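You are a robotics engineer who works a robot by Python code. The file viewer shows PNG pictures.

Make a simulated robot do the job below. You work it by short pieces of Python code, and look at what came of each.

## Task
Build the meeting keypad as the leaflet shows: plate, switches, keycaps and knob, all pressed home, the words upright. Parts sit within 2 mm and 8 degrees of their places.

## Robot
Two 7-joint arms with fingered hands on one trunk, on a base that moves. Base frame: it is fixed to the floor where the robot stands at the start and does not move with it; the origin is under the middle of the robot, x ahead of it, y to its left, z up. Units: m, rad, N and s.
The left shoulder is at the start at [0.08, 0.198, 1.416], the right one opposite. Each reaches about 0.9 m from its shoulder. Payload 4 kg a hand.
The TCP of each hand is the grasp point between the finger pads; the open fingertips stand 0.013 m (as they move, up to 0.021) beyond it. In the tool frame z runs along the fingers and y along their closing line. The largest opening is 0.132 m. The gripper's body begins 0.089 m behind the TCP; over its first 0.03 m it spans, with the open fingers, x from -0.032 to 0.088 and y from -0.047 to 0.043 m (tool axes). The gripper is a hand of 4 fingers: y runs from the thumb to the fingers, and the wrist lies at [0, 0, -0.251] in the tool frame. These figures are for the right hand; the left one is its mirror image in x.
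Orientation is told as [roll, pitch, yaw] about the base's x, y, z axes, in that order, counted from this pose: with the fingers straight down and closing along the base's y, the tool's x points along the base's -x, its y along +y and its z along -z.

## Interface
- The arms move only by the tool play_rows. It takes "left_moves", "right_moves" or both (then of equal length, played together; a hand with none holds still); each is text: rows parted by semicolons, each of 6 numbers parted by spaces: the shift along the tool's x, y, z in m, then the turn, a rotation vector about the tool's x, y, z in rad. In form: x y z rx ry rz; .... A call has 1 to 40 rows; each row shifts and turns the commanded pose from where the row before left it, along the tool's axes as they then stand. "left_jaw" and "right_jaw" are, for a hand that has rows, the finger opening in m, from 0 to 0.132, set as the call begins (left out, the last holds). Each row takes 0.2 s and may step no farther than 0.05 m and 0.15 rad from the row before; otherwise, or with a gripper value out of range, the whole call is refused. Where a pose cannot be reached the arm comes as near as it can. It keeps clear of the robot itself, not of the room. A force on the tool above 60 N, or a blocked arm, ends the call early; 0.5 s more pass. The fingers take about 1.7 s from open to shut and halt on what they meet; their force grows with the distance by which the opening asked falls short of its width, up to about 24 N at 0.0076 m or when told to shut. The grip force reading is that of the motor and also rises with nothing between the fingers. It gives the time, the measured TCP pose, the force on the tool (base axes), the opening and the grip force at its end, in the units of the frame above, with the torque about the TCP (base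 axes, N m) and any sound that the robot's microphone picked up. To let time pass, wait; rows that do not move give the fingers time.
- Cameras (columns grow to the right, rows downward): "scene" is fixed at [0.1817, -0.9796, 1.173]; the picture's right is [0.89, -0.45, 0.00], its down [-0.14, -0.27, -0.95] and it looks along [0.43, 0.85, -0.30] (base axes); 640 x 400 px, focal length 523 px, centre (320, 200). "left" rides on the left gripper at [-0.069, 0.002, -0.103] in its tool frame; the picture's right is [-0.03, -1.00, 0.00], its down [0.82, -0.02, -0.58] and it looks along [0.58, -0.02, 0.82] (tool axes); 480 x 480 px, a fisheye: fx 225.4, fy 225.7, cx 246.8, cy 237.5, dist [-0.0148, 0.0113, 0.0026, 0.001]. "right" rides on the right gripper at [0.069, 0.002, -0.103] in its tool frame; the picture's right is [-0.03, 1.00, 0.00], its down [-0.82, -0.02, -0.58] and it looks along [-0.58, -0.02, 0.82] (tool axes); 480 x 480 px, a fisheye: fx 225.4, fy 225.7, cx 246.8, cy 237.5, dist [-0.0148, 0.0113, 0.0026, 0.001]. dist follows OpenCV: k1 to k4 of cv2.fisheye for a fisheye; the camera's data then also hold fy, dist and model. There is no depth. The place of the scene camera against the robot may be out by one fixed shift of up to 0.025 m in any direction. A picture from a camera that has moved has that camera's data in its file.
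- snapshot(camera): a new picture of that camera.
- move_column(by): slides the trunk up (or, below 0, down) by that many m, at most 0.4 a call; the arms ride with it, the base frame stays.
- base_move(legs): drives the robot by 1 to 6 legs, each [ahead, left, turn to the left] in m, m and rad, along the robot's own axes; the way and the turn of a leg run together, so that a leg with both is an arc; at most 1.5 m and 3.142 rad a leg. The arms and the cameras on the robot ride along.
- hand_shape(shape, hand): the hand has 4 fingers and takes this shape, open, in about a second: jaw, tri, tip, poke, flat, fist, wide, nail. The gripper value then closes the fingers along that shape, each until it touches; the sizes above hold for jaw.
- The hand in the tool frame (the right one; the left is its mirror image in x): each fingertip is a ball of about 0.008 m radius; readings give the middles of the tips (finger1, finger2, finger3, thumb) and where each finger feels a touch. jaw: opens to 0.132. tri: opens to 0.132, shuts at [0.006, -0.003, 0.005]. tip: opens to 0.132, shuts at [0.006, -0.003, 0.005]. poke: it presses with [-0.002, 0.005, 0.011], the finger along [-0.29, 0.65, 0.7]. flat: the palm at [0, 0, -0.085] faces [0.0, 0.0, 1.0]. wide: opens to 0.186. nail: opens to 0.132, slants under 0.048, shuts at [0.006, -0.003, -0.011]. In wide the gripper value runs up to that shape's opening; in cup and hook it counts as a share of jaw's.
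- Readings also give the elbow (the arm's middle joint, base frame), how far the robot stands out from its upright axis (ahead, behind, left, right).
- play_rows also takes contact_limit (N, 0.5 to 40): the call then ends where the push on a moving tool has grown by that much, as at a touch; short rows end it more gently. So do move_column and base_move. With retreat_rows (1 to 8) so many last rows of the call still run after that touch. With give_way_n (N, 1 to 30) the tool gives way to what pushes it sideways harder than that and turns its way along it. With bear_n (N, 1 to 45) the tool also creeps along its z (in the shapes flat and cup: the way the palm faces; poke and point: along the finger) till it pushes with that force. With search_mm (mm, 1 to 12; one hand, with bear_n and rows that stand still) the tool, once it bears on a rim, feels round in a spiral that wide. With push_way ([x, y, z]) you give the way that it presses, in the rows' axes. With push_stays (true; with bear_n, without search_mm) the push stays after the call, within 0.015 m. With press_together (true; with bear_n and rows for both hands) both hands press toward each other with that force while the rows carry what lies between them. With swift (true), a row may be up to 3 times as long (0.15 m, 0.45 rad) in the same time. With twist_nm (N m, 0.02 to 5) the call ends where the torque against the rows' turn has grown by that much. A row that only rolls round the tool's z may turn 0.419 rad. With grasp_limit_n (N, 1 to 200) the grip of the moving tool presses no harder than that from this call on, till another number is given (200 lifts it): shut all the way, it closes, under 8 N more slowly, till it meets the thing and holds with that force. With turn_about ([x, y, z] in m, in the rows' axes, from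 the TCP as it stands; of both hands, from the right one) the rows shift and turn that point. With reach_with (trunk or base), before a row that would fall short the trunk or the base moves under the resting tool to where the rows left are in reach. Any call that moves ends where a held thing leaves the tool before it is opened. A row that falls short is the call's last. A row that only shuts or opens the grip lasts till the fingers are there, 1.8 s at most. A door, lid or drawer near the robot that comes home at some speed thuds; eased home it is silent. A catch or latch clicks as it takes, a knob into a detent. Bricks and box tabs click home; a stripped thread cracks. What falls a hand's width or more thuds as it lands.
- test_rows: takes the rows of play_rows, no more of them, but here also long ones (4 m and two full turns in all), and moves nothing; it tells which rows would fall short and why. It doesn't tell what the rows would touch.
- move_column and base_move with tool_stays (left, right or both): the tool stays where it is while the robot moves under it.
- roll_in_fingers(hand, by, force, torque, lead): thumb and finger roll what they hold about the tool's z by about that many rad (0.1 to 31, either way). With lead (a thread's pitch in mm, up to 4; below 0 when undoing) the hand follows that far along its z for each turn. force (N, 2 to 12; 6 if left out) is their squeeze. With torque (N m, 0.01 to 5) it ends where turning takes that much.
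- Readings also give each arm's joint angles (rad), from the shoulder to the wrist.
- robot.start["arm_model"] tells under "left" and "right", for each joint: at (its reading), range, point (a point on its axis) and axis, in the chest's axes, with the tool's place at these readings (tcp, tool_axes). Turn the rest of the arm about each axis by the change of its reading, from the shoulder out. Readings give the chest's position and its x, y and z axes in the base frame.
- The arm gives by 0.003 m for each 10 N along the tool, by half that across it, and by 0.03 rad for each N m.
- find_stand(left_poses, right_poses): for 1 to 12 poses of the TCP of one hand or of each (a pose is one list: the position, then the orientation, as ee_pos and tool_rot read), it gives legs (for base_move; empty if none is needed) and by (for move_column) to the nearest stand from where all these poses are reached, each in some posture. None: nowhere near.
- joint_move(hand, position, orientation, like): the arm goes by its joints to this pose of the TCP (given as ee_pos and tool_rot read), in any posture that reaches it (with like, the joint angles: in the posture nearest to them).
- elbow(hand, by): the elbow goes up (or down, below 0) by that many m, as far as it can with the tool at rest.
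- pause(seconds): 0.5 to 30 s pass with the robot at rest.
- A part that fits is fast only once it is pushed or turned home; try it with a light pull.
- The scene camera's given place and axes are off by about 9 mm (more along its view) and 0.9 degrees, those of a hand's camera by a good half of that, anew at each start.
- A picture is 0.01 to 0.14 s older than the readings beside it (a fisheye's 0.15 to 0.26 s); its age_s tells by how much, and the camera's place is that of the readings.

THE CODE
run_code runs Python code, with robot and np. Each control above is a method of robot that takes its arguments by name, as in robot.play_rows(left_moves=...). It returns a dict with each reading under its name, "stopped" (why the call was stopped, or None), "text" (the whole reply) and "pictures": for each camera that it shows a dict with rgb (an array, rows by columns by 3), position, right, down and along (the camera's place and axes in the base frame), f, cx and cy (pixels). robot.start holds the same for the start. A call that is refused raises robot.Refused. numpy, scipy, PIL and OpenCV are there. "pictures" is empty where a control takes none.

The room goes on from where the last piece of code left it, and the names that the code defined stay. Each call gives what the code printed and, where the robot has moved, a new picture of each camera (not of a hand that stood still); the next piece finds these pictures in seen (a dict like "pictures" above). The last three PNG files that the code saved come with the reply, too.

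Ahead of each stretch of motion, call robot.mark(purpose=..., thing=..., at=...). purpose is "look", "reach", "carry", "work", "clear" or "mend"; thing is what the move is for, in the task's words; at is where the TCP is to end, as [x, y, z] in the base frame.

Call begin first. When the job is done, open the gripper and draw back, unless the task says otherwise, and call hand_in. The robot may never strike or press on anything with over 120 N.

Request:
begin()

```text
The code runs in /workdir/runs/start0.
time: 0.0
left_ee_pos: [0.5541, -0.0576, 0.986]
left_tool_rot: [0.003, 0.003, 0.0]
left_force: [0.1, -0.2, 0.2]
left_wrist_torque: [0.02, -0.02, -0.04]
left_width: 0.1323
left_finger_force: 0.1
left_shape: jaw
left_fingertips: [[-0.018, 0.0742, 0.0044], [0.0181, 0.0747, 0.0055], [0.0176, -0.0745, 0.0056], [-0.0182, -0.0744, 0.0051]]
left_joint angles: [-0.494, 0.735, -0.136, 1.309, 2.192, 2.454, -2.026]
left_elbow: [0.289, 0.0847, 1.1672]
right_ee_pos: [0.312, -0.3384, 0.9782]
right_tool_rot: [0.002, -0.001, 0.0]
right_force: [0.3, -0.3, 0.5]
right_wrist_torque: [-0.02, 0.03, -0.05]
right_width: 0.1321
right_finger_force: 0.0
right_shape: jaw
right_fingertips: [[0.0182, 0.0739, 0.0054], [-0.0178, 0.0741, 0.0057], [-0.0178, -0.074, 0.0039], [0.018, -0.0739, 0.005]]
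right_joint angles: [0.548, -0.717, 1.025, 1.681, 2.051, 2.632, -0.068]
right_elbow: [0.0604, -0.1842, 1.1392]
trunk travel left (down, up): [-0.825, 0.015]
robot x, y, heading: [-0.0003, -0.0024, 0.004]
stands out: [0.65, 0.275, 0.288, 0.421]
chest position: [0.003, -0.0018, 1.4146]
chest axes: [[1.0, 0.0, -0.0019], [0.0, 1.0, 0.001], [0.0019, -0.001, 1.0]]
at 0 s; pictures: scene, right, left
```

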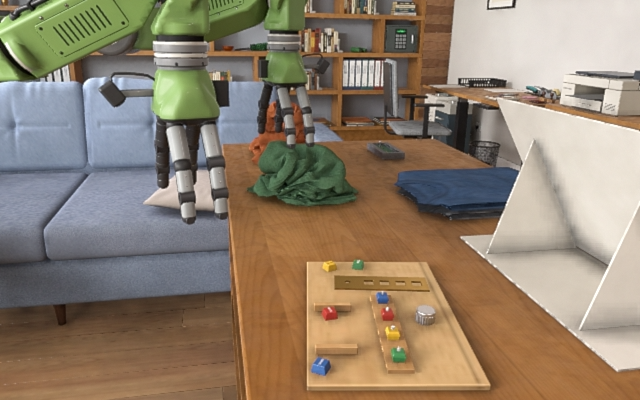

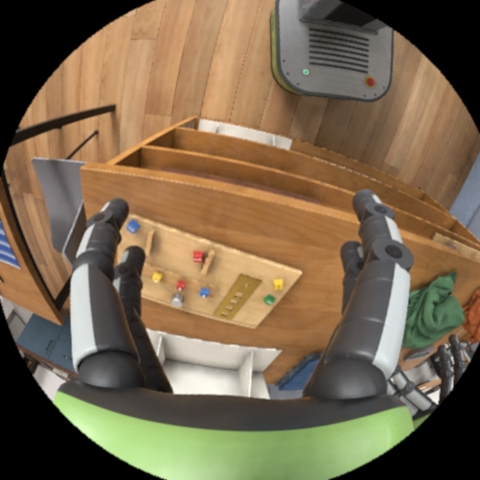

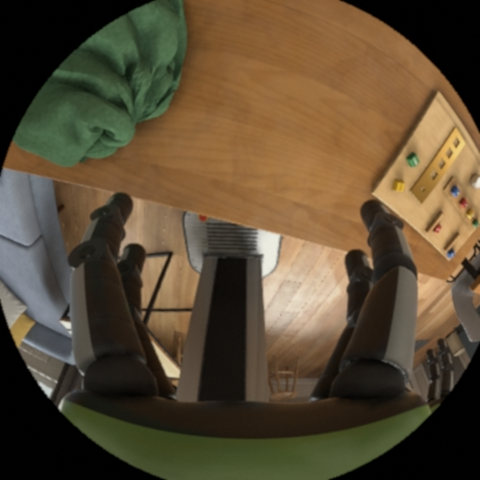

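```python
import numpy as np, cv2
from PIL import Image
s=robot.start
print(s.keys())
for k,v in s['pictures'].items():
    print(k,{a:(b if a!='rgb' else b.shape) for a,b in v.items()})
print(s['arm_model'])
def crop(p,box,sc,name):
    im=Image.fromarray(p['rgb'] if isinstance(p,dict) else p).crop(box)
    im=im.resize((im.width*sc,im.height*sc),Image.BICUBIC); im.save(name)
crop(s['pictures']['scene'],(290,240,510,400),5,'a.png')
crop(s['pictures']['right'],(110,190,330,350),5,'b.png')
crop(s['pictures']['left'],(360,80,480,280),5,'c.png')
```

```text
dict_keys(['stopped', 'text', 'time', 'left_ee_pos', 'left_tool_rot', 'left_force', 'left_wrist_torque', 'left_width', 'left_finger_force', 'left_shape', 'left_fingertips', 'left_joint angles', 'left_elbow', 'right_ee_pos', 'right_tool_rot', 'right_force', 'right_wrist_torque', 'right_width', 'right_finger_force', 'right_shape', 'right_fingertips', 'right_joint angles', 'right_elbow', 'trunk travel left (down, up)', 'robot x, y, heading', 'stands out', 'chest position', 'chest axes', 'pictures', 'arm_model'])
scene {'position': array([ 0.1817, -0.9796,  1.173 ]), 'right': array([ 0.8913, -0.4534,  0.    ]), 'down': array([-0.1364, -0.2682, -0.9536]), 'along': array([ 0.4323,  0.85  , -0.3009]), 'f': 523.2, 'cx': 320.0, 'cy': 200.0, 'age_s': 0.035, 'rgb': (400, 640, 3)}
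right {'position': array([ 0.2427, -0.3348,  1.0829]), 'right': array([0.027 , 0.9997, 0.0015]), 'down': array([ 0.8164, -0.0229,  0.577 ]), 'along': array([ 0.5768, -0.0144, -0.8168]), 'f': 225.4, 'cx': 246.8, 'cy': 237.5, 'fy': 225.7, 'dist': array([-0.0148,  0.0113,  0.0026,  0.001 ]), 'model': 'fisheye', 'age_s': 0.223, 'rgb': (480, 480, 3)}
left {'position': array([ 0.6242, -0.0561,  1.0893]), 'right': array([ 0.0255, -0.9997, -0.0013]), 'down': array([-0.8154, -0.0216,  0.5785]), 'along': array([-0.5783, -0.0137, -0.8157]), 'f': 225.4, 'cx': 246.8, 'cy': 237.5, 'fy': 225.7, 'dist': array([-0.0148,  0.0113,  0.0026,  0.001 ]), 'model': 'fisheye', 'age_s': 0.17, 'rgb': (480, 480, 3)}
{'left': {'at': [-0.49375, 0.73478, -0.13701, 1.30935, 2.19178, 2.45376, -2.0265], 'range': [[-1.8675, 1.8675], [-1.15192, 2.16421], [-0.45379, 1.65806], [0.03491, 2.56563], [-2.86234, 2.86234], [-2.86234, 2.86234], [-3.00197, 3.00197]], 'point': [[0.0771, 0.199, 0.1001], [0.0773, 0.1989, 0.0001], [0.1767, 0.1455, -0.1243], [0.2864, 0.0864, -0.2426], [0.378, 0.0371, -0.2441], [0.5503, -0.0557, -0.1752], [0.5505, -0.0557, -0.2452]], 'axis': [[-0.0019, 0.001, 1.0], [-0.474, -0.8805, 0.0], [-0.474, -0.8805, 0.0], [-0.474, -0.8805, 0.0], [-0.8306, 0.4471, -0.332], [-0.3825, 0.7781, 0.4983], [-0.0028, 0.0011, 1.0]], 'slides': [False, False, False, False, False, False, False], 'tcp': [0.551, -0.0559, -0.4266], 'tool_axes': [[-1.0, -0.0001, -0.0028], [-0.0001, 1.0, -0.0011], [0.0028, -0.0011, -1.0]]}, 'right': {'at': [0.54803, -0.71733, 1.02451, 1.6811, 2.05111, 2.63248, -0.06824], 'range': [[-1.8675, 1.8675], [-1.15192, 2.16421], [-0.45379, 1.65806], [0.03491, 2.56563], [-2.86234, 2.86234], [-2.86234, 2.86234], [-3.00197, 3.00197]], 'point': [[0.0771, -0.196, 0.1005], [0.0773, -0.1961, 0.0005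], [-0.0167, -0.1387, -0.1263], [0.0563, -0.1832, -0.2753], [0.1449, -0.2373, -0.2684], [0.3066, -0.3361, -0.1839], [0.3068, -0.3362, -0.2539]], 'axis': [[0.0019, -0.001, -1.0], [-0.5211, -0.8535, -0.0001], [-0.5211, -0.8535, -0.0001], [-0.5211, -0.8535, -0.0001], [0.7794, -0.4759, 0.4074], [0.8654, -0.0595, -0.4975], [0.003, -0.0011, -1.0]], 'slides': [False, False, False, False, False, False, False], 'tcp': [0.3074, -0.3364, -0.4353], 'tool_axes': [[-1.0, -0.0001, -0.003], [-0.0001, 1.0, -0.0011], [0.003, -0.0011, -1.0]]}}
at 0 s; pictures: a.png, b.png, c.png
```

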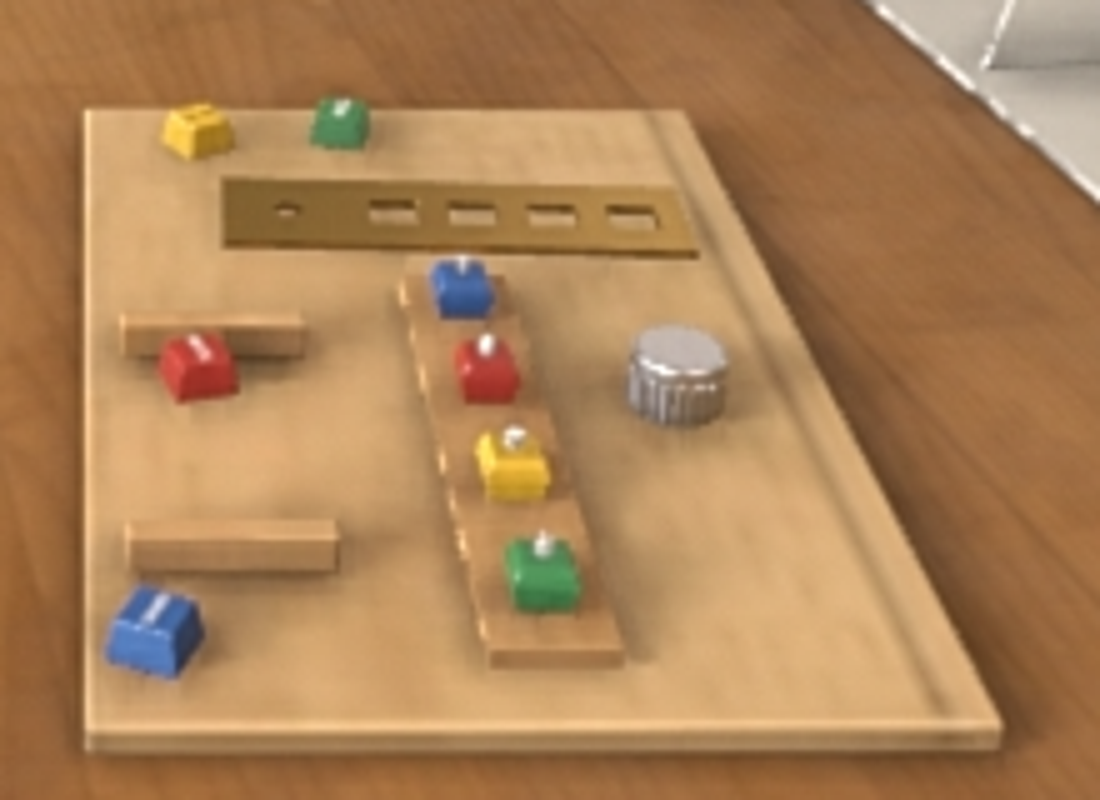

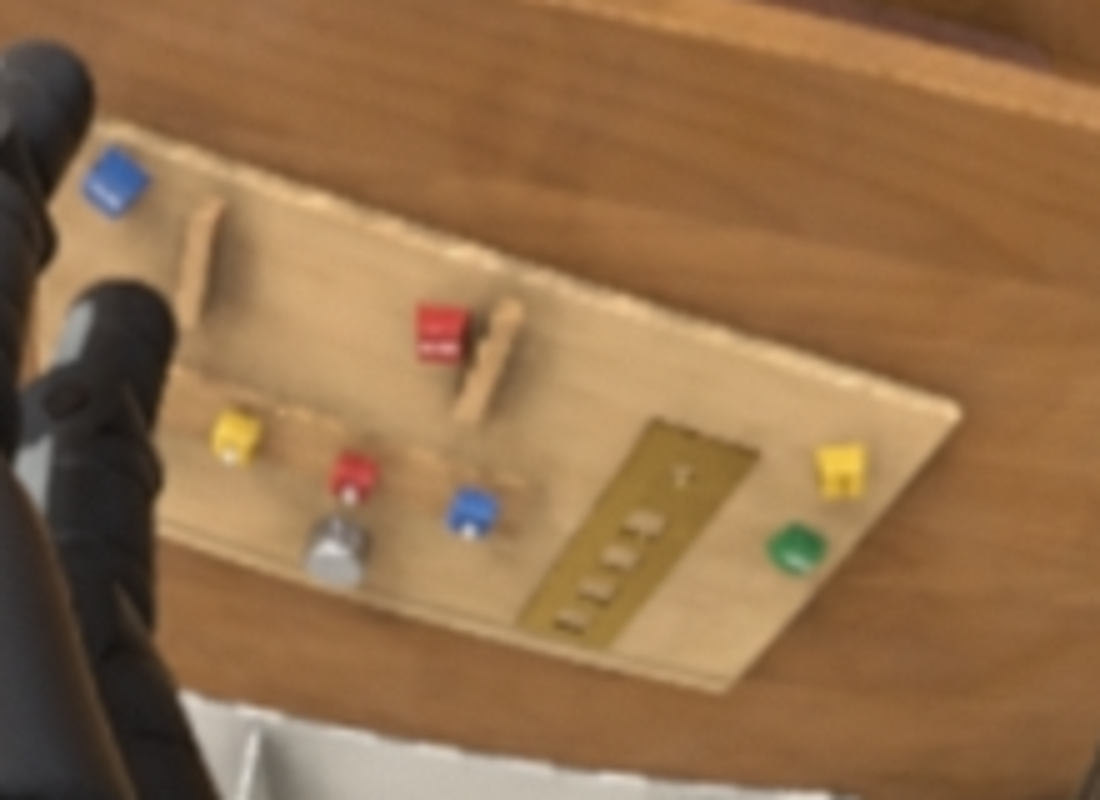

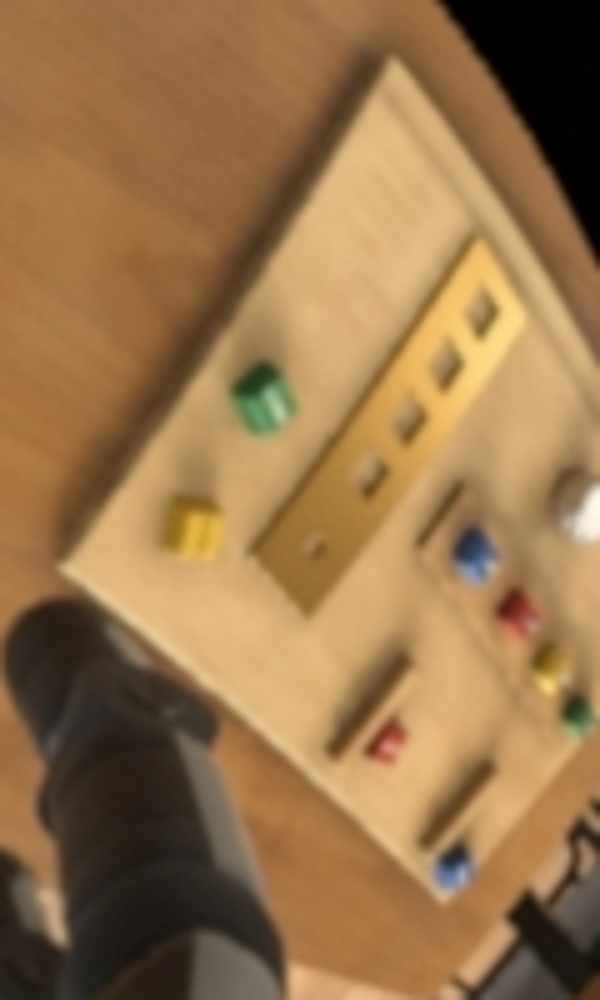

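```python
crop(s['pictures']['scene'],(0,0,640,400),2,'a.png')
crop(s['pictures']['right'],(0,0,480,480),3,'b.png')
crop(s['pictures']['left'],(0,0,480,480),3,'c.png')
```

```text
at 0 s; pictures: a.png, b.png, c.png
```

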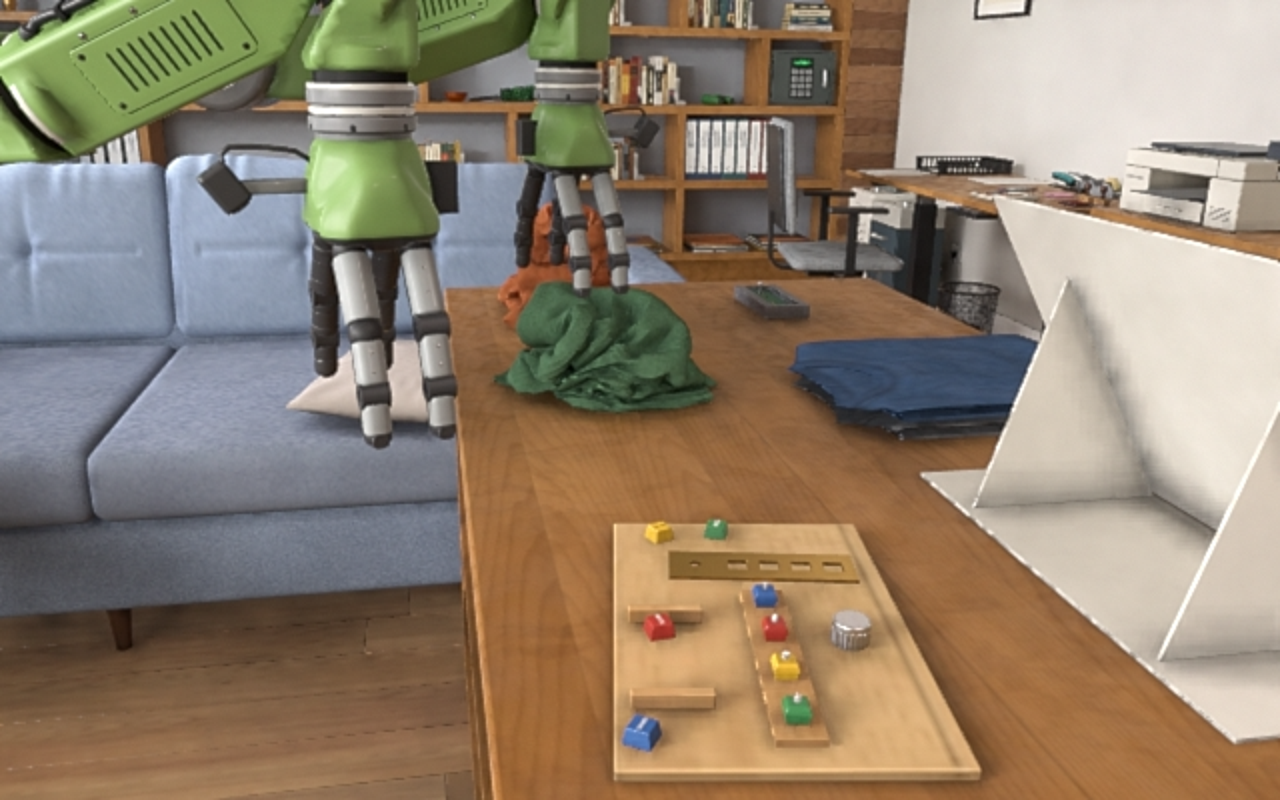

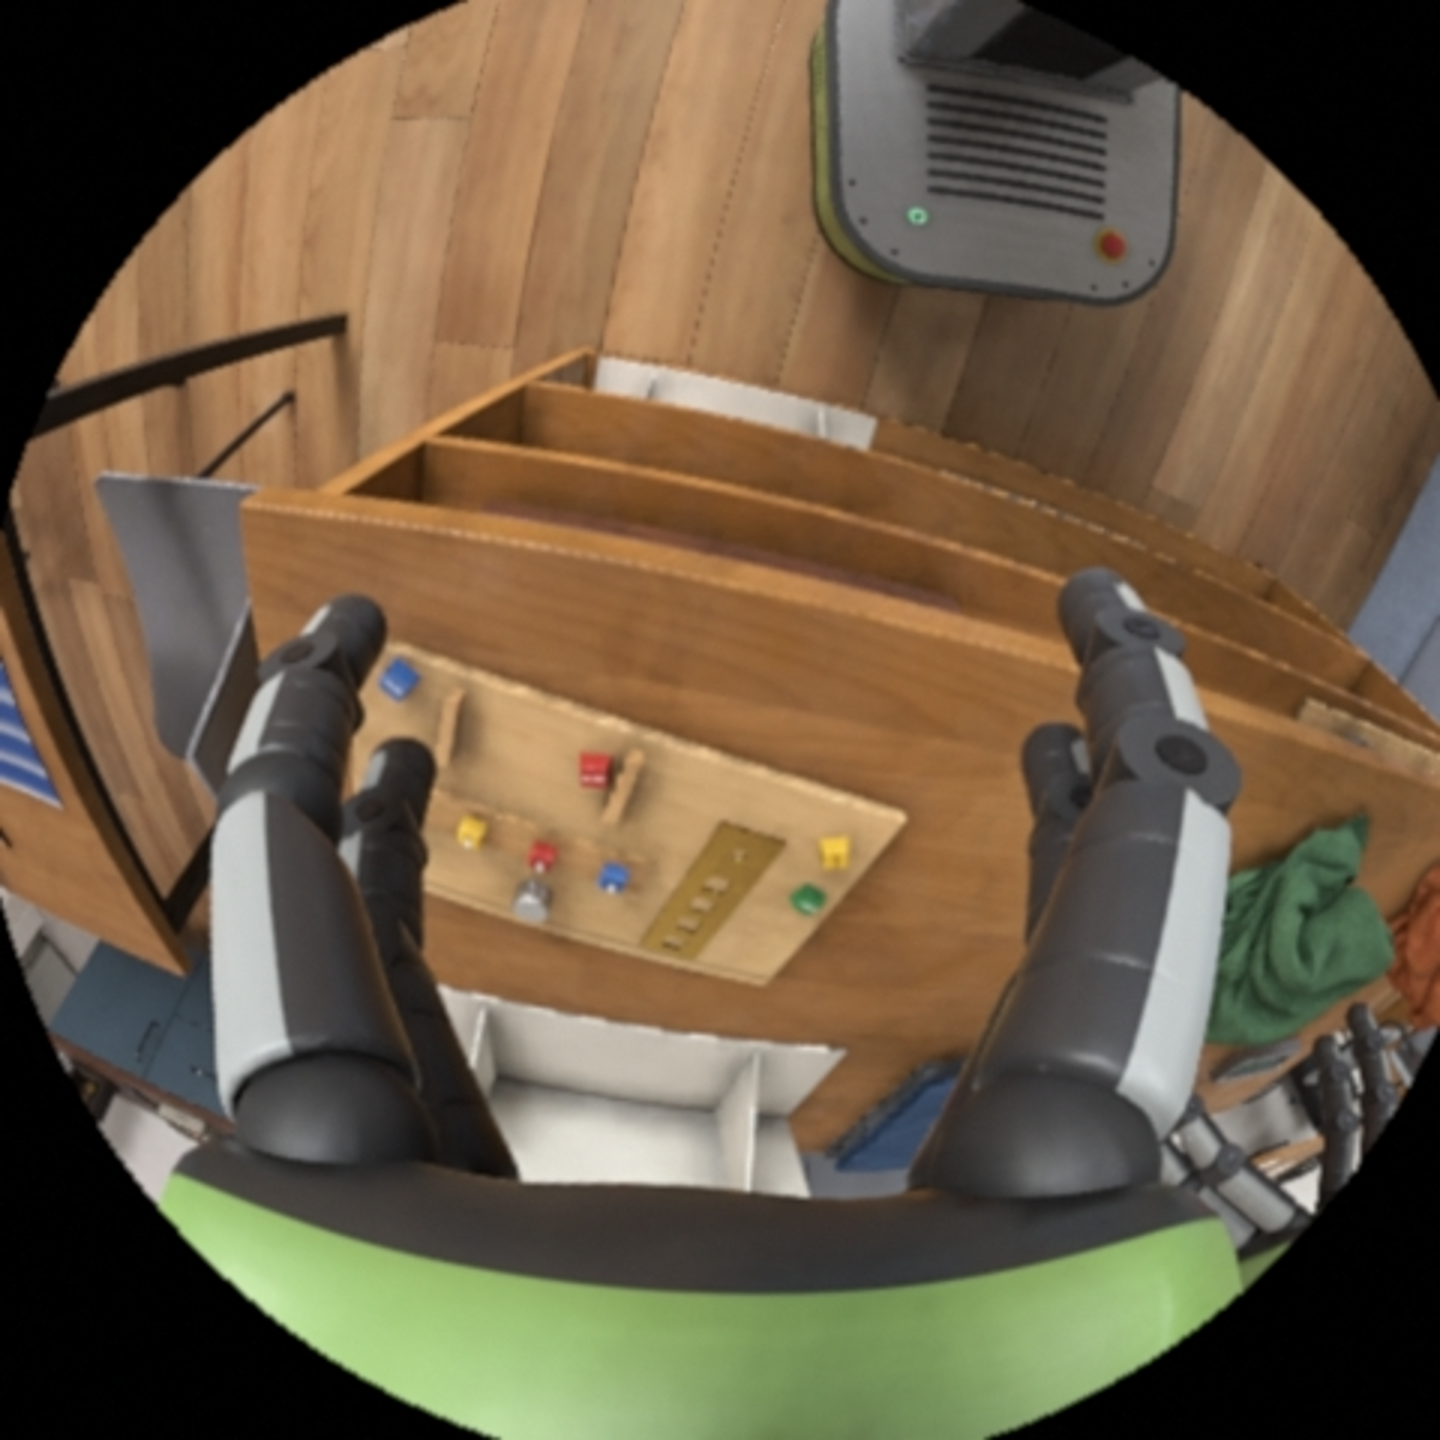

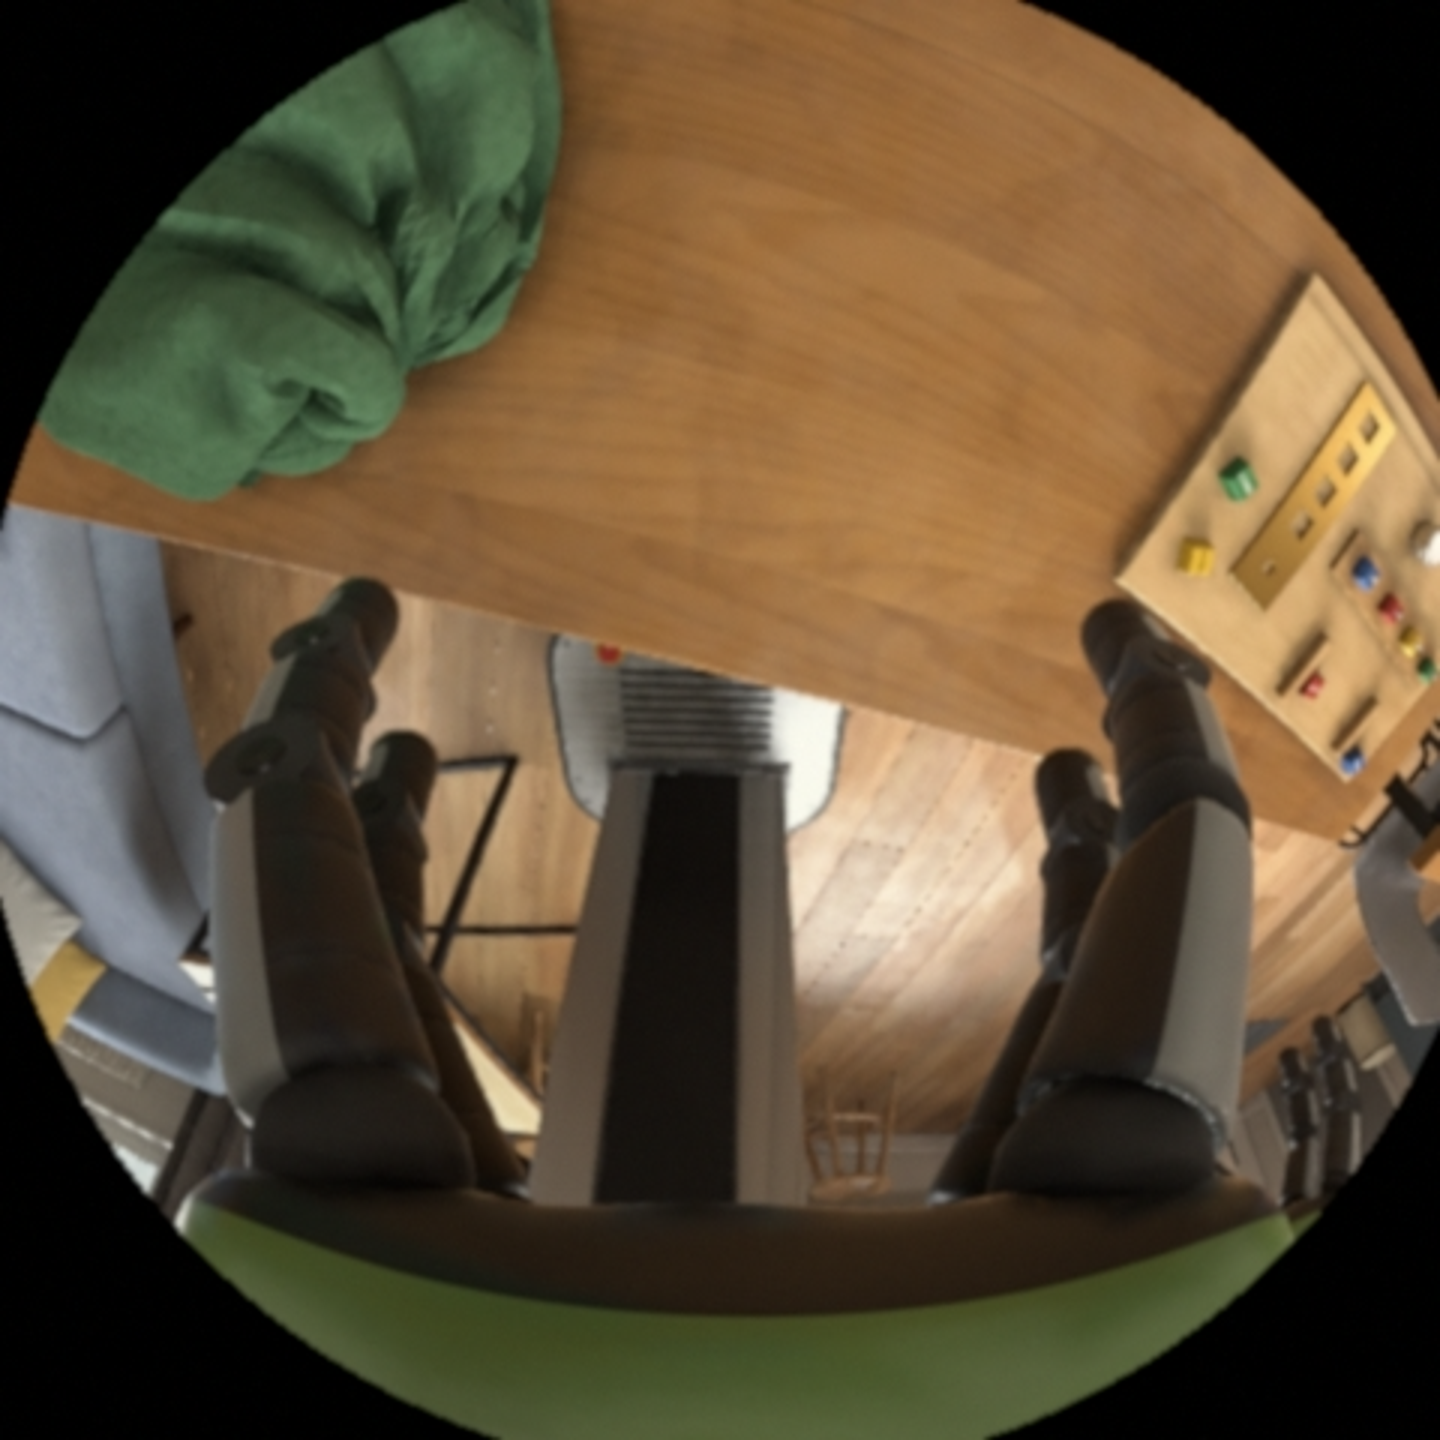

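```python
from scipy.spatial.transform import Rotation as Rot
from scipy.optimize import least_squares
def ray(p,u,v):
    if p.get('model')=='fisheye':
        x=(u-p['cx'])/p['f']; y=(v-p['cy'])/p['fy']; rd=np.hypot(x,y); th=rd; k=p['dist']
        for _ in range(20):
            th=rd/(1+k[0]*th**2+k[1]*th**4+k[2]*th**6+k[3]*th**8)
        sc=np.sin(th)/max(rd,1e-12); d=np.array([x*sc,y*sc,np.cos(th)])
    else:
        d=np.array([(u-p['cx'])/p['f'],(v-p['cy'])/p['f'],1.])
    w=d[0]*p['right']+d[1]*p['down']+d[2]*p['along']
    return w/np.linalg.norm(w)
def proj(p,X):
    X=np.asarray(X,float); D=X-p['position']
    x=D@p['right']; y=D@p['down']; z=D@p['along']
    if p.get('model')=='fisheye':
        r=np.hypot(x,y); th=np.arctan2(r,z); k=p['dist']
        td=th*(1+k[0]*th**2+k[1]*th**4+k[2]*th**6+k[3]*th**8)
        sc=td/np.maximum(r,1e-12)
        return np.stack([p['cx']+p['f']*x*sc,p['cy']+p['fy']*y*sc],-1)
    return np.stack([p['cx']+p['f']*x/z,p['cy']+p['f']*y/z],-1)
def onz(p,u,v,z):
    d=ray(p,u,v); return p['position']+d*(z-p['position'][2])/d[2]
def tri(obs):
    A=np.zeros((3,3)); b=np.zeros(3)
    for p,u,v in obs:
        d=ray(p,u,v); M=np.eye(3)-np.outer(d,d); A+=M; b+=M@p['position']
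    X=np.linalg.solve(A,b)
    return X,[np.round(proj(p,X)-[u,v],1) for p,u,v in obs]
P0=s['pictures']; S,R_,L_=P0['scene'],P0['right'],P0['left']
def sc(u,v): return (S,290+u/5-.5,240+v/5-.5)
def rc(u,v): return (R_,110+u/5-.5,190+v/5-.5)
def lc(u,v): return (L_,360+u/5-.5,80+v/5-.5)
np.set_printoptions(precision=4,suppress=True)
for n,o in dict(tl=[sc(85,110),rc(962,408),lc(62,570)],tr=[sc(685,110),rc(727,690),lc(393,57)],bl=[sc(85,730),lc(443,902)],
  ycap=[sc(198,115),rc(842,480),lc(200,522)],knob=[sc(680,348),rc(335,565)],hole=[sc(288,210),rc(683,475),lc(316,545)],
  bsw=[sc(463,262),rc(470,530),lc(490,553)],rcap=[sc(200,347),rc(440,347),lc(395,742)]).items():
    print(n,*tri(o))
crop(S,(350,125,430,175),12,'a.png')
crop(R_,(180,100,310,170),8,'b.png')
crop(R_,(380,320,480,420),8,'c.png')
```

```text
tl [ 0.5171 -0.2475  0.8084] [array([-6.2,  1.5]), array([-1.,  3.]), array([ 1.5, -3.7])]
tr [ 0.6999 -0.3342  0.8045] [array([-6.3,  2.2]), array([-2.7,  2. ]), array([ 0.1, -4.2])]
bl [ 0.3805 -0.5408  0.8101] [array([-6.5, -0.1]), array([ 1.9, -2.2])]
ycap [ 0.5406 -0.2885  0.8174] [array([-5.1,  2. ]), array([-0.5,  2.5]), array([ 1.6, -2.8])]
knob [ 0.5906 -0.4839  0.8168] [array([-1.8,  2.9]), array([0. , 2.2])]
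hole [ 0.5398 -0.3466  0.8115] [array([-6.1,  0.8]), array([-1.7,  1.7]), array([ 1.2, -3.6])]
bsw [ 0.5537 -0.4241  0.8258] [array([-5.5,  1.3]), array([-1.8,  1.8]), array([ 0.7, -2.9])]
rcap [ 0.4713 -0.4212  0.8199] [array([-5.8,  0.4]), array([-1.8,  2. ]), array([ 0.6, -2.8])]
at 0 s; pictures: a.png, b.png, c.png
```

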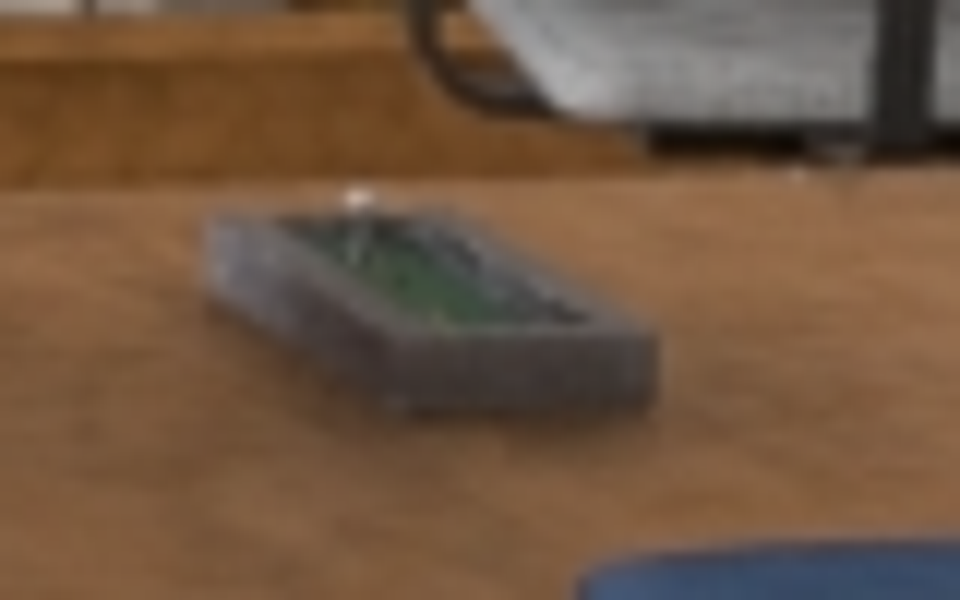

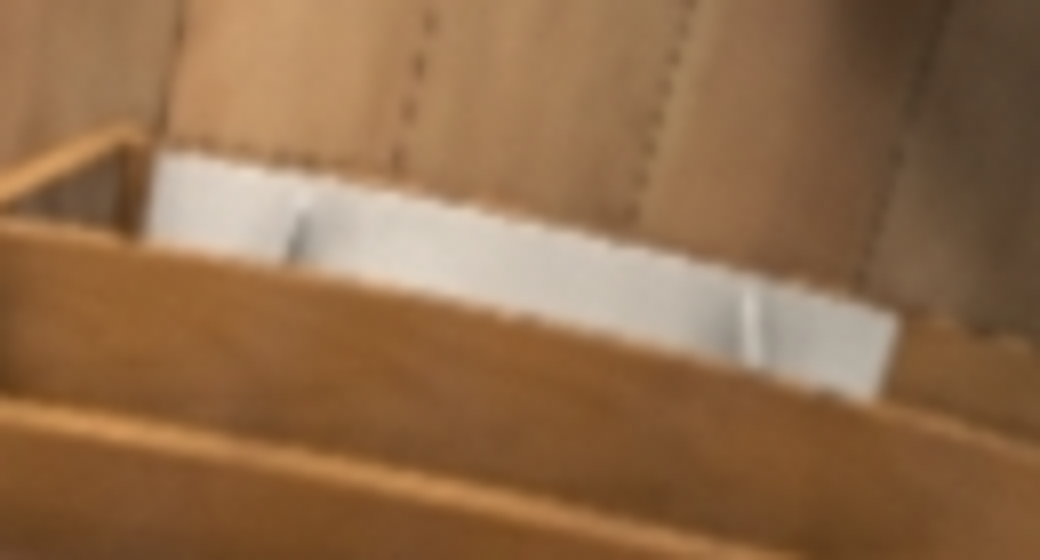

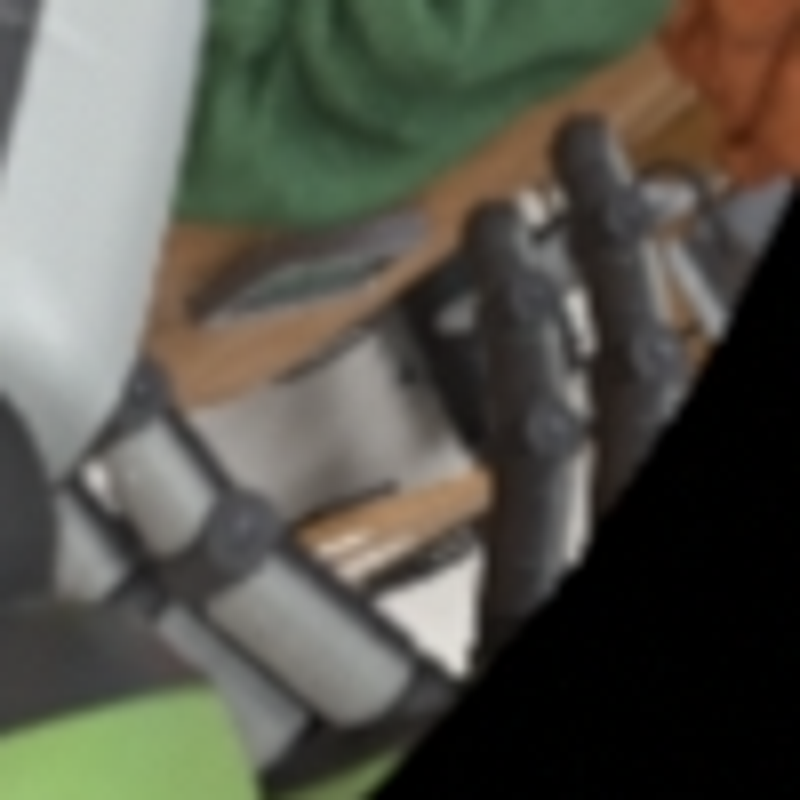

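```python
zt=0.80
def s2(u,v,z=zt): return onz(S,u/2-.5,v/2-.5,z)
for n,(u,v) in dict(far_l=(447,290),far_r=(875,279),near_l=(493,800),edge_r=(985,335),stand_l=(922,473),stand_r=(1235,742),cloth_l=(497,380),cloth_r=(715,385),cloth_f=(600,412),blue1=(795,370),blue2=(900,440)).items(): print(n,s2(u,v))
for u,v in [(210,285),(390,410),(655,408)]: print('case',onz(S,350+u/12-.5,125+v/12-.5,zt))
for u,v in [(245,500),(700,570),(1100,680),(255,640),(845,1050),(440,990),(800,1150)]: print('R',onz(R_,u/3-.5,v/3-.5,zt))
for u,v in [(10,505),(700,660),(1340,840)]: print('L',onz(L_,u/3-.5,v/3-.5,zt))
print('floor stand',[onz(R_,180+u/8,100+v/8,0.08) for u,v in [(160,150),(900,315),(130,125)]])
print('stand top',tri([(S,997/2,198/2),(R_,812/3,1195/3)]))
print('rib',tri([(S,975/2,507/2),(R_,757/3,1050/3)]), 'ribback',tri([(S,1152/2,497/2),(R_,718/3,1112/3)]))
```

```text
far_l [0.7074 0.8178 0.8   ]
far_r [1.4548 0.5537 0.8   ]
near_l [ 0.3244 -0.5239  0.8   ]
edge_r [1.3188 0.1326 0.8   ]
stand_l [ 0.8557 -0.2573  0.8   ]
stand_r [ 0.7268 -0.6715  0.8   ]
cloth_l [0.5952 0.2354 0.8   ]
cloth_r [0.8297 0.0913 0.8   ]
cloth_f [0.6567 0.058  0.8   ]
blue1 [0.9581 0.1028 0.8   ]
blue2 [ 0.8999 -0.1727  0.8   ]
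case [1.1312 0.5295 0.8   ]
case [1.089  0.3722 0.8   ]
case [1.1526 0.3424 0.8   ]
R [ 0.3009 -0.5914  0.8   ]
R [ 0.3624 -0.3566  0.8   ]
R [ 0.4252 -0.143   0.8   ]
R [ 0.3826 -0.6185  0.8   ]
R [ 0.8247 -0.2548  0.8   ]
R [ 0.7311 -0.6126  0.8   ]
R [ 1.1347 -0.2832  0.8   ]
L [0.5813 0.4454 0.8   ]
L [ 0.4515 -0.0393  0.8   ]
L [ 0.2934 -0.6075  0.8   ]
floor stand [array([ 0.3173, -0.5379,  0.08  ]), array([ 0.4237, -0.1351,  0.08  ]), array([ 0.3014, -0.5534,  0.08  ])]
stand top (array([ 0.8561, -0.297 ,  1.0029]), [array([-13.2,  37. ]), array([-1.8, 24.3])])
rib (array([ 0.8503, -0.3345,  0.7898]), [array([-0.9,  2.1]), array([0.1, 1.3])]) ribback (array([ 1.0292, -0.3818,  0.7854]), [array([-0.3,  1. ]), array([0. , 0.5])])
at 0 s; pictures: none, as the robot has not moved
```

```python
th=np.radians(-16.0); nn=np.array([np.cos(th),np.sin(th),0]); uu=np.array([-np.sin(th),np.cos(th),0])
def tb(X): X=np.asarray(X); return np.array([X@nn,X@uu,X[2]])
def onplane(p,u,v,n,d0):
    d=ray(p,u,v); return p['position']+d*(d0-p['position']@n)/(d@n)
for n,X in dict(c1=[0.2934,-0.6075,.8],c2=[0.7074,0.8178,.8],c3=[1.4548,0.5537,.8],sl=[0.8557,-0.2573,.8],sr=[0.7268,-0.6715,.8],case1=[1.1312,.5295,.8],case2=[1.089,.3722,.8],case3=[1.1526,.3424,.8],tl=[0.5171,-0.2475,0.8084],tr=[0.6999,-0.3342,0.8045],bl=[0.3805,-0.5408,0.8101]).items(): print(n,tb(X))
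ul=tb([0.8557,-0.2573,.8])[1]
print('top',tb(onplane(S,997/2,198/2,uu,ul)),tb(onplane(S,1043/2,325/2,uu,ul)))
ur=tb(s2(975,507))[1]; print(tb(s2(975,507)),tb(s2(1152,497)),tb(onplane(S,1068/2,282/2,uu,ur)))
print(tb(s2(1160,658)))
# top view mosaics of floor
def topview(p,z,xr,yr,res):
    xs=np.arange(xr[1],xr[0],-res); ys=np.arange(yr[1],yr[0],-res)
    X,Y=np.meshgrid(xs,ys,indexing='ij'); P=np.stack([X,Y,np.full_like(X,z)],-1)
    uv=proj(p,P).astype(np.float32)
    im=cv2.remap(p['rgb'],uv[...,0],uv[...,1],cv2.INTER_CUBIC)
    im[((P-p['position'])@p['along'])<0.01]=0
    return im
def persp(p,dirv,fov,size,up=(0,0,1)):
    a=np.asarray(dirv,float); a/=np.linalg.norm(a); r=np.cross(a,up); r/=np.linalg.norm(r); d=np.cross(a,r)
    f=size/2/np.tan(np.radians(fov/2)); g=(np.arange(size)-size/2+.5)/f
    U,V=np.meshgrid(g,g); P=p['position']+a+U[...,None]*r+V[...,None]*d
    uv=proj(p,P).astype(np.float32)
    return cv2.remap(p['rgb'],uv[...,0],uv[...,1],cv2.INTER_CUBIC)
Image.fromarray(persp(R_,[0.4,-0.8,-0.6],90,900)).save('a.png')
Image.fromarray(persp(L_,[-0.5,-0.8,-0.4],80,900)).save('b.png')
```

```text
c1 [ 0.4495 -0.5031  0.8   ]
c2 [0.4546 0.9811 0.8   ]
c3 [1.2458 0.9332 0.8   ]
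sl [ 0.8935 -0.0115  0.8   ]
sr [ 0.8837 -0.4452  0.8   ]
case1 [0.9414 0.8208 0.8   ]
case2 [0.9442 0.658  0.8   ]
case3 [1.0136 0.6468 0.8   ]
tl [ 0.5653 -0.0954  0.8084]
tr [ 0.7649 -0.1283  0.8045]
bl [ 0.5148 -0.415   0.8101]
top [ 0.9445 -0.0115  1.0623] [ 1.0055 -0.0115  0.9415]
[ 0.9034 -0.0981  0.8   ] [ 1.0742 -0.1076  0.8   ] [ 0.969  -0.0981  1.0009]
[ 0.9007 -0.3553  0.8   ]
at 0 s; pictures: a.png, b.png
```

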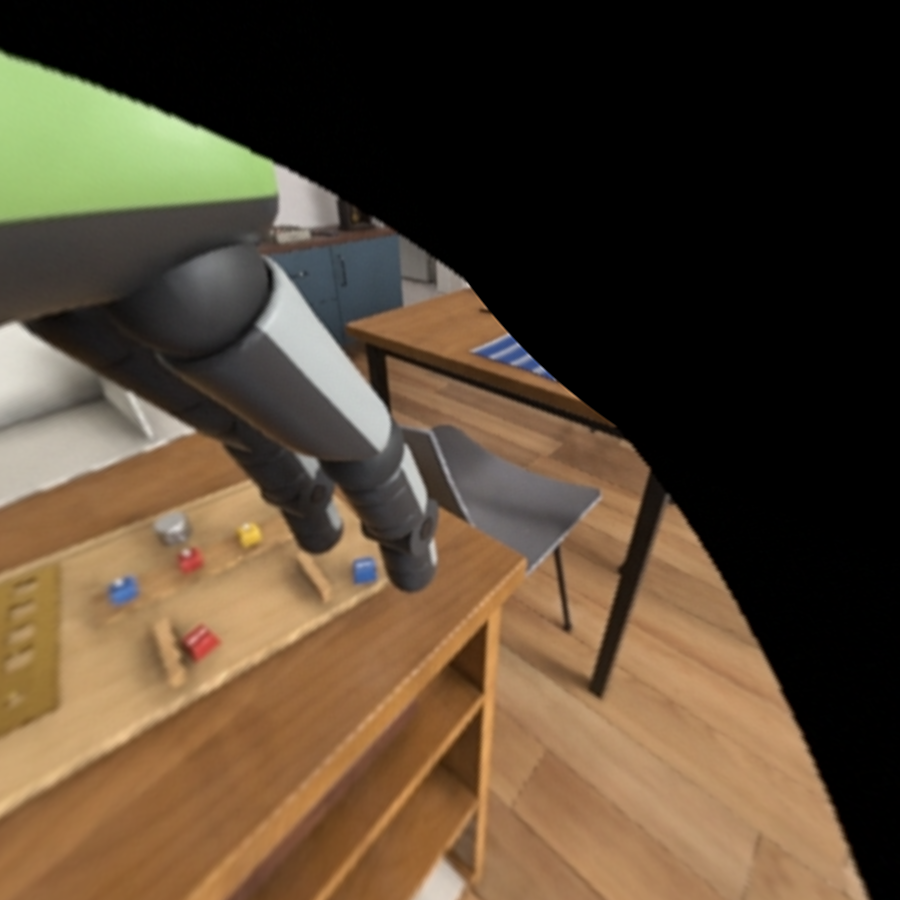

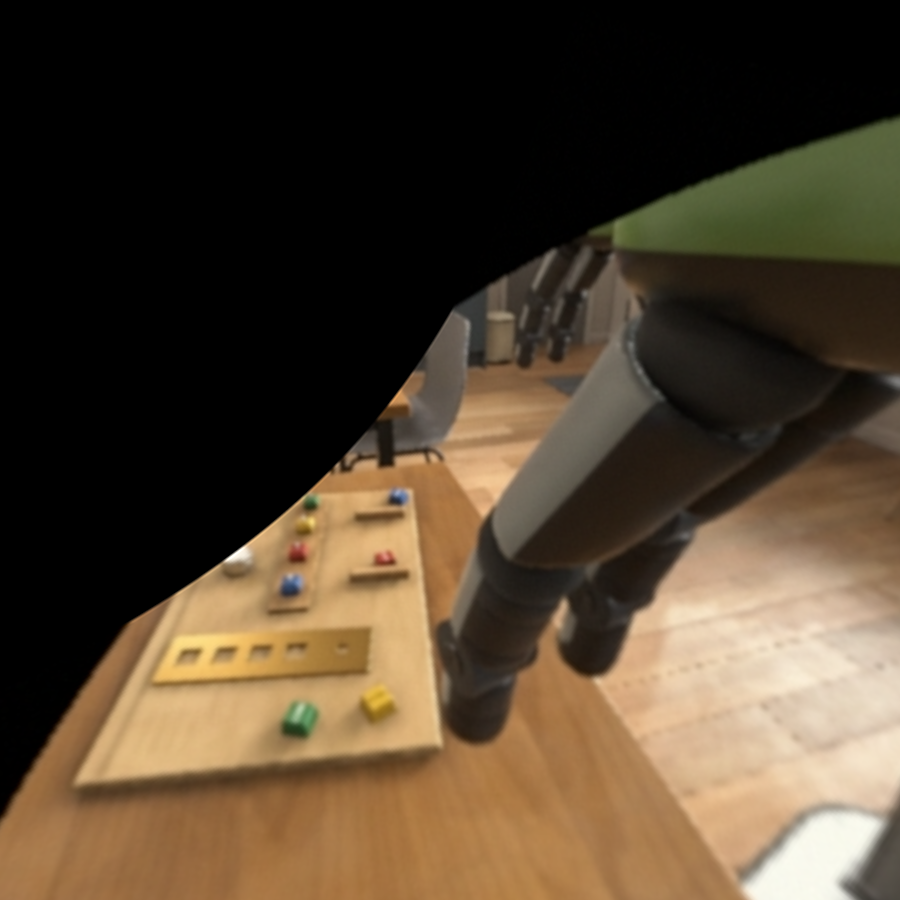

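```python
for n,(u,v) in dict(sofaleg=(122,648),bin=(965,335),shelf=(760,280)).items(): print(n,s2(u,v,0),tb(s2(u,v,0)))
for n,(u,v,z) in dict(leg=(345,322,0),chairleg=(292,397,0),seat=(100,478,.45),back=(190,760,.8),dtab=(185,972,.75),b1=(1000,298,.2),b2=(1175,200,.2),b3=(815,150,.2),b4=(590,350,0)).items(): X=onz(R_,u/3,v/3,z); print(n,X,tb(X))
Image.fromarray(np.hstack([topview(R_,0,(-1,2),(-2,2),.005),topview(L_,0,(-1,2),(-2,2),.005)])).save('a.png')
R0=np.array([[-1,0,0],[0,1,0],[0,0,-1.]])
def rpy2R(r): return Rot.from_euler('xyz',r).as_matrix()@R0
def R2rpy(R): return Rot.from_matrix(R@R0.T).as_euler('xyz')
print(rpy2R(s['right_tool_rot']))
def W(n,u,z): return nn*n+uu*u+np.array([0,0,z])
for pit in (30,45,60):
  for nc in (1.0,1.05,1.1):
    # left hand, camera on top / outward
    R=rpy2R([0,-np.radians(90-pit),th])
    tcp=W(nc,-0.23,1.22)-R@np.array([-0.069,0.002,-0.103])
    r=robot.find_stand(left_poses=[list(tcp)+list(R2rpy(R))])
    print(pit,nc,tb(tcp),r['text'][:300])
```

```text
sofaleg [0.0881 1.2763 0.    ] [-0.2671  1.2511  0.    ]
bin [3.6745 2.5602 0.    ] [2.8265 3.4738 0.    ]
shelf [3.5625 4.1242 0.    ] [2.2877 4.9464 0.    ]
leg [ 0.1876 -0.9957  0.    ] [ 0.4548 -0.9054  0.    ]
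chairleg [ 0.2953 -1.1369  0.    ] [ 0.5972 -1.0115  0.    ]
seat [ 0.2942 -1.1671  0.45  ] [ 0.6045 -1.0408  0.45  ]
back [ 0.473  -0.7356  0.8   ] [ 0.6575 -0.5767  0.8   ]
dtab [ 0.8935 -1.1179  0.75  ] [ 1.167  -0.8283  0.75  ]
b1 [0.2257 0.0001 0.2   ] [0.217  0.0623 0.2   ]
b2 [0.0347 0.2607 0.2   ] [-0.0385  0.2602  0.2   ]
b3 [ 0.0462 -0.2389  0.2   ] [ 0.1102 -0.2169  0.2   ]
b4 [ 0.3114 -0.5692  0.    ] [ 0.4562 -0.4613  0.    ]
[[-1.    -0.     0.001]
 [ 0.     1.     0.002]
 [-0.001  0.002 -1.   ]]
30 1.0 [ 1.0547 -0.232   1.1087] legs: [[0.075, -0.3, 0.0], [0.0, 0.0, -1.047]]
by: 0.0
30 1.05 [ 1.1047 -0.232   1.1087] legs: [[0.075, -0.3, 0.0], [0.0, 0.0, -1.047]]
by: -0.2
30 1.1 [ 1.1547 -0.232   1.1087] legs: [[0.075, -0.3, 0.0], [0.0, 0.0, -1.047]]
by: -0.1
45 1.0 [ 1.024  -0.232   1.0984] legs: [[0.075, -0.3, 0.0], [0.0, 0.0, -1.047]]
by: 0.0
45 1.05 [ 1.074  -0.232   1.0984] legs: [[0.075, -0.3, 0.0], [0.0, 0.0, -1.047]]
by: -0.1
45 1.1 [ 1.124  -0.232   1.0984] legs: [[0.075, -0.3, 0.0], [0.0, 0.0, -1.047]]
by: -0.1
60 1.0 [ 0.9917 -0.232   1.0963] legs: [[0.075, -0.3, 0.0], [0.0, 0.0, -1.047]]
by: -0.1
60 1.05 [ 1.0417 -0.232   1.0963] legs: [[0.075, -0.3, 0.0], [0.0, 0.0, -1.047]]
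by: -0.1
60 1.1 [ 1.0917 -0.232   1.0963] legs: None
by: None
at 0 s; pictures: scene, a.png
```

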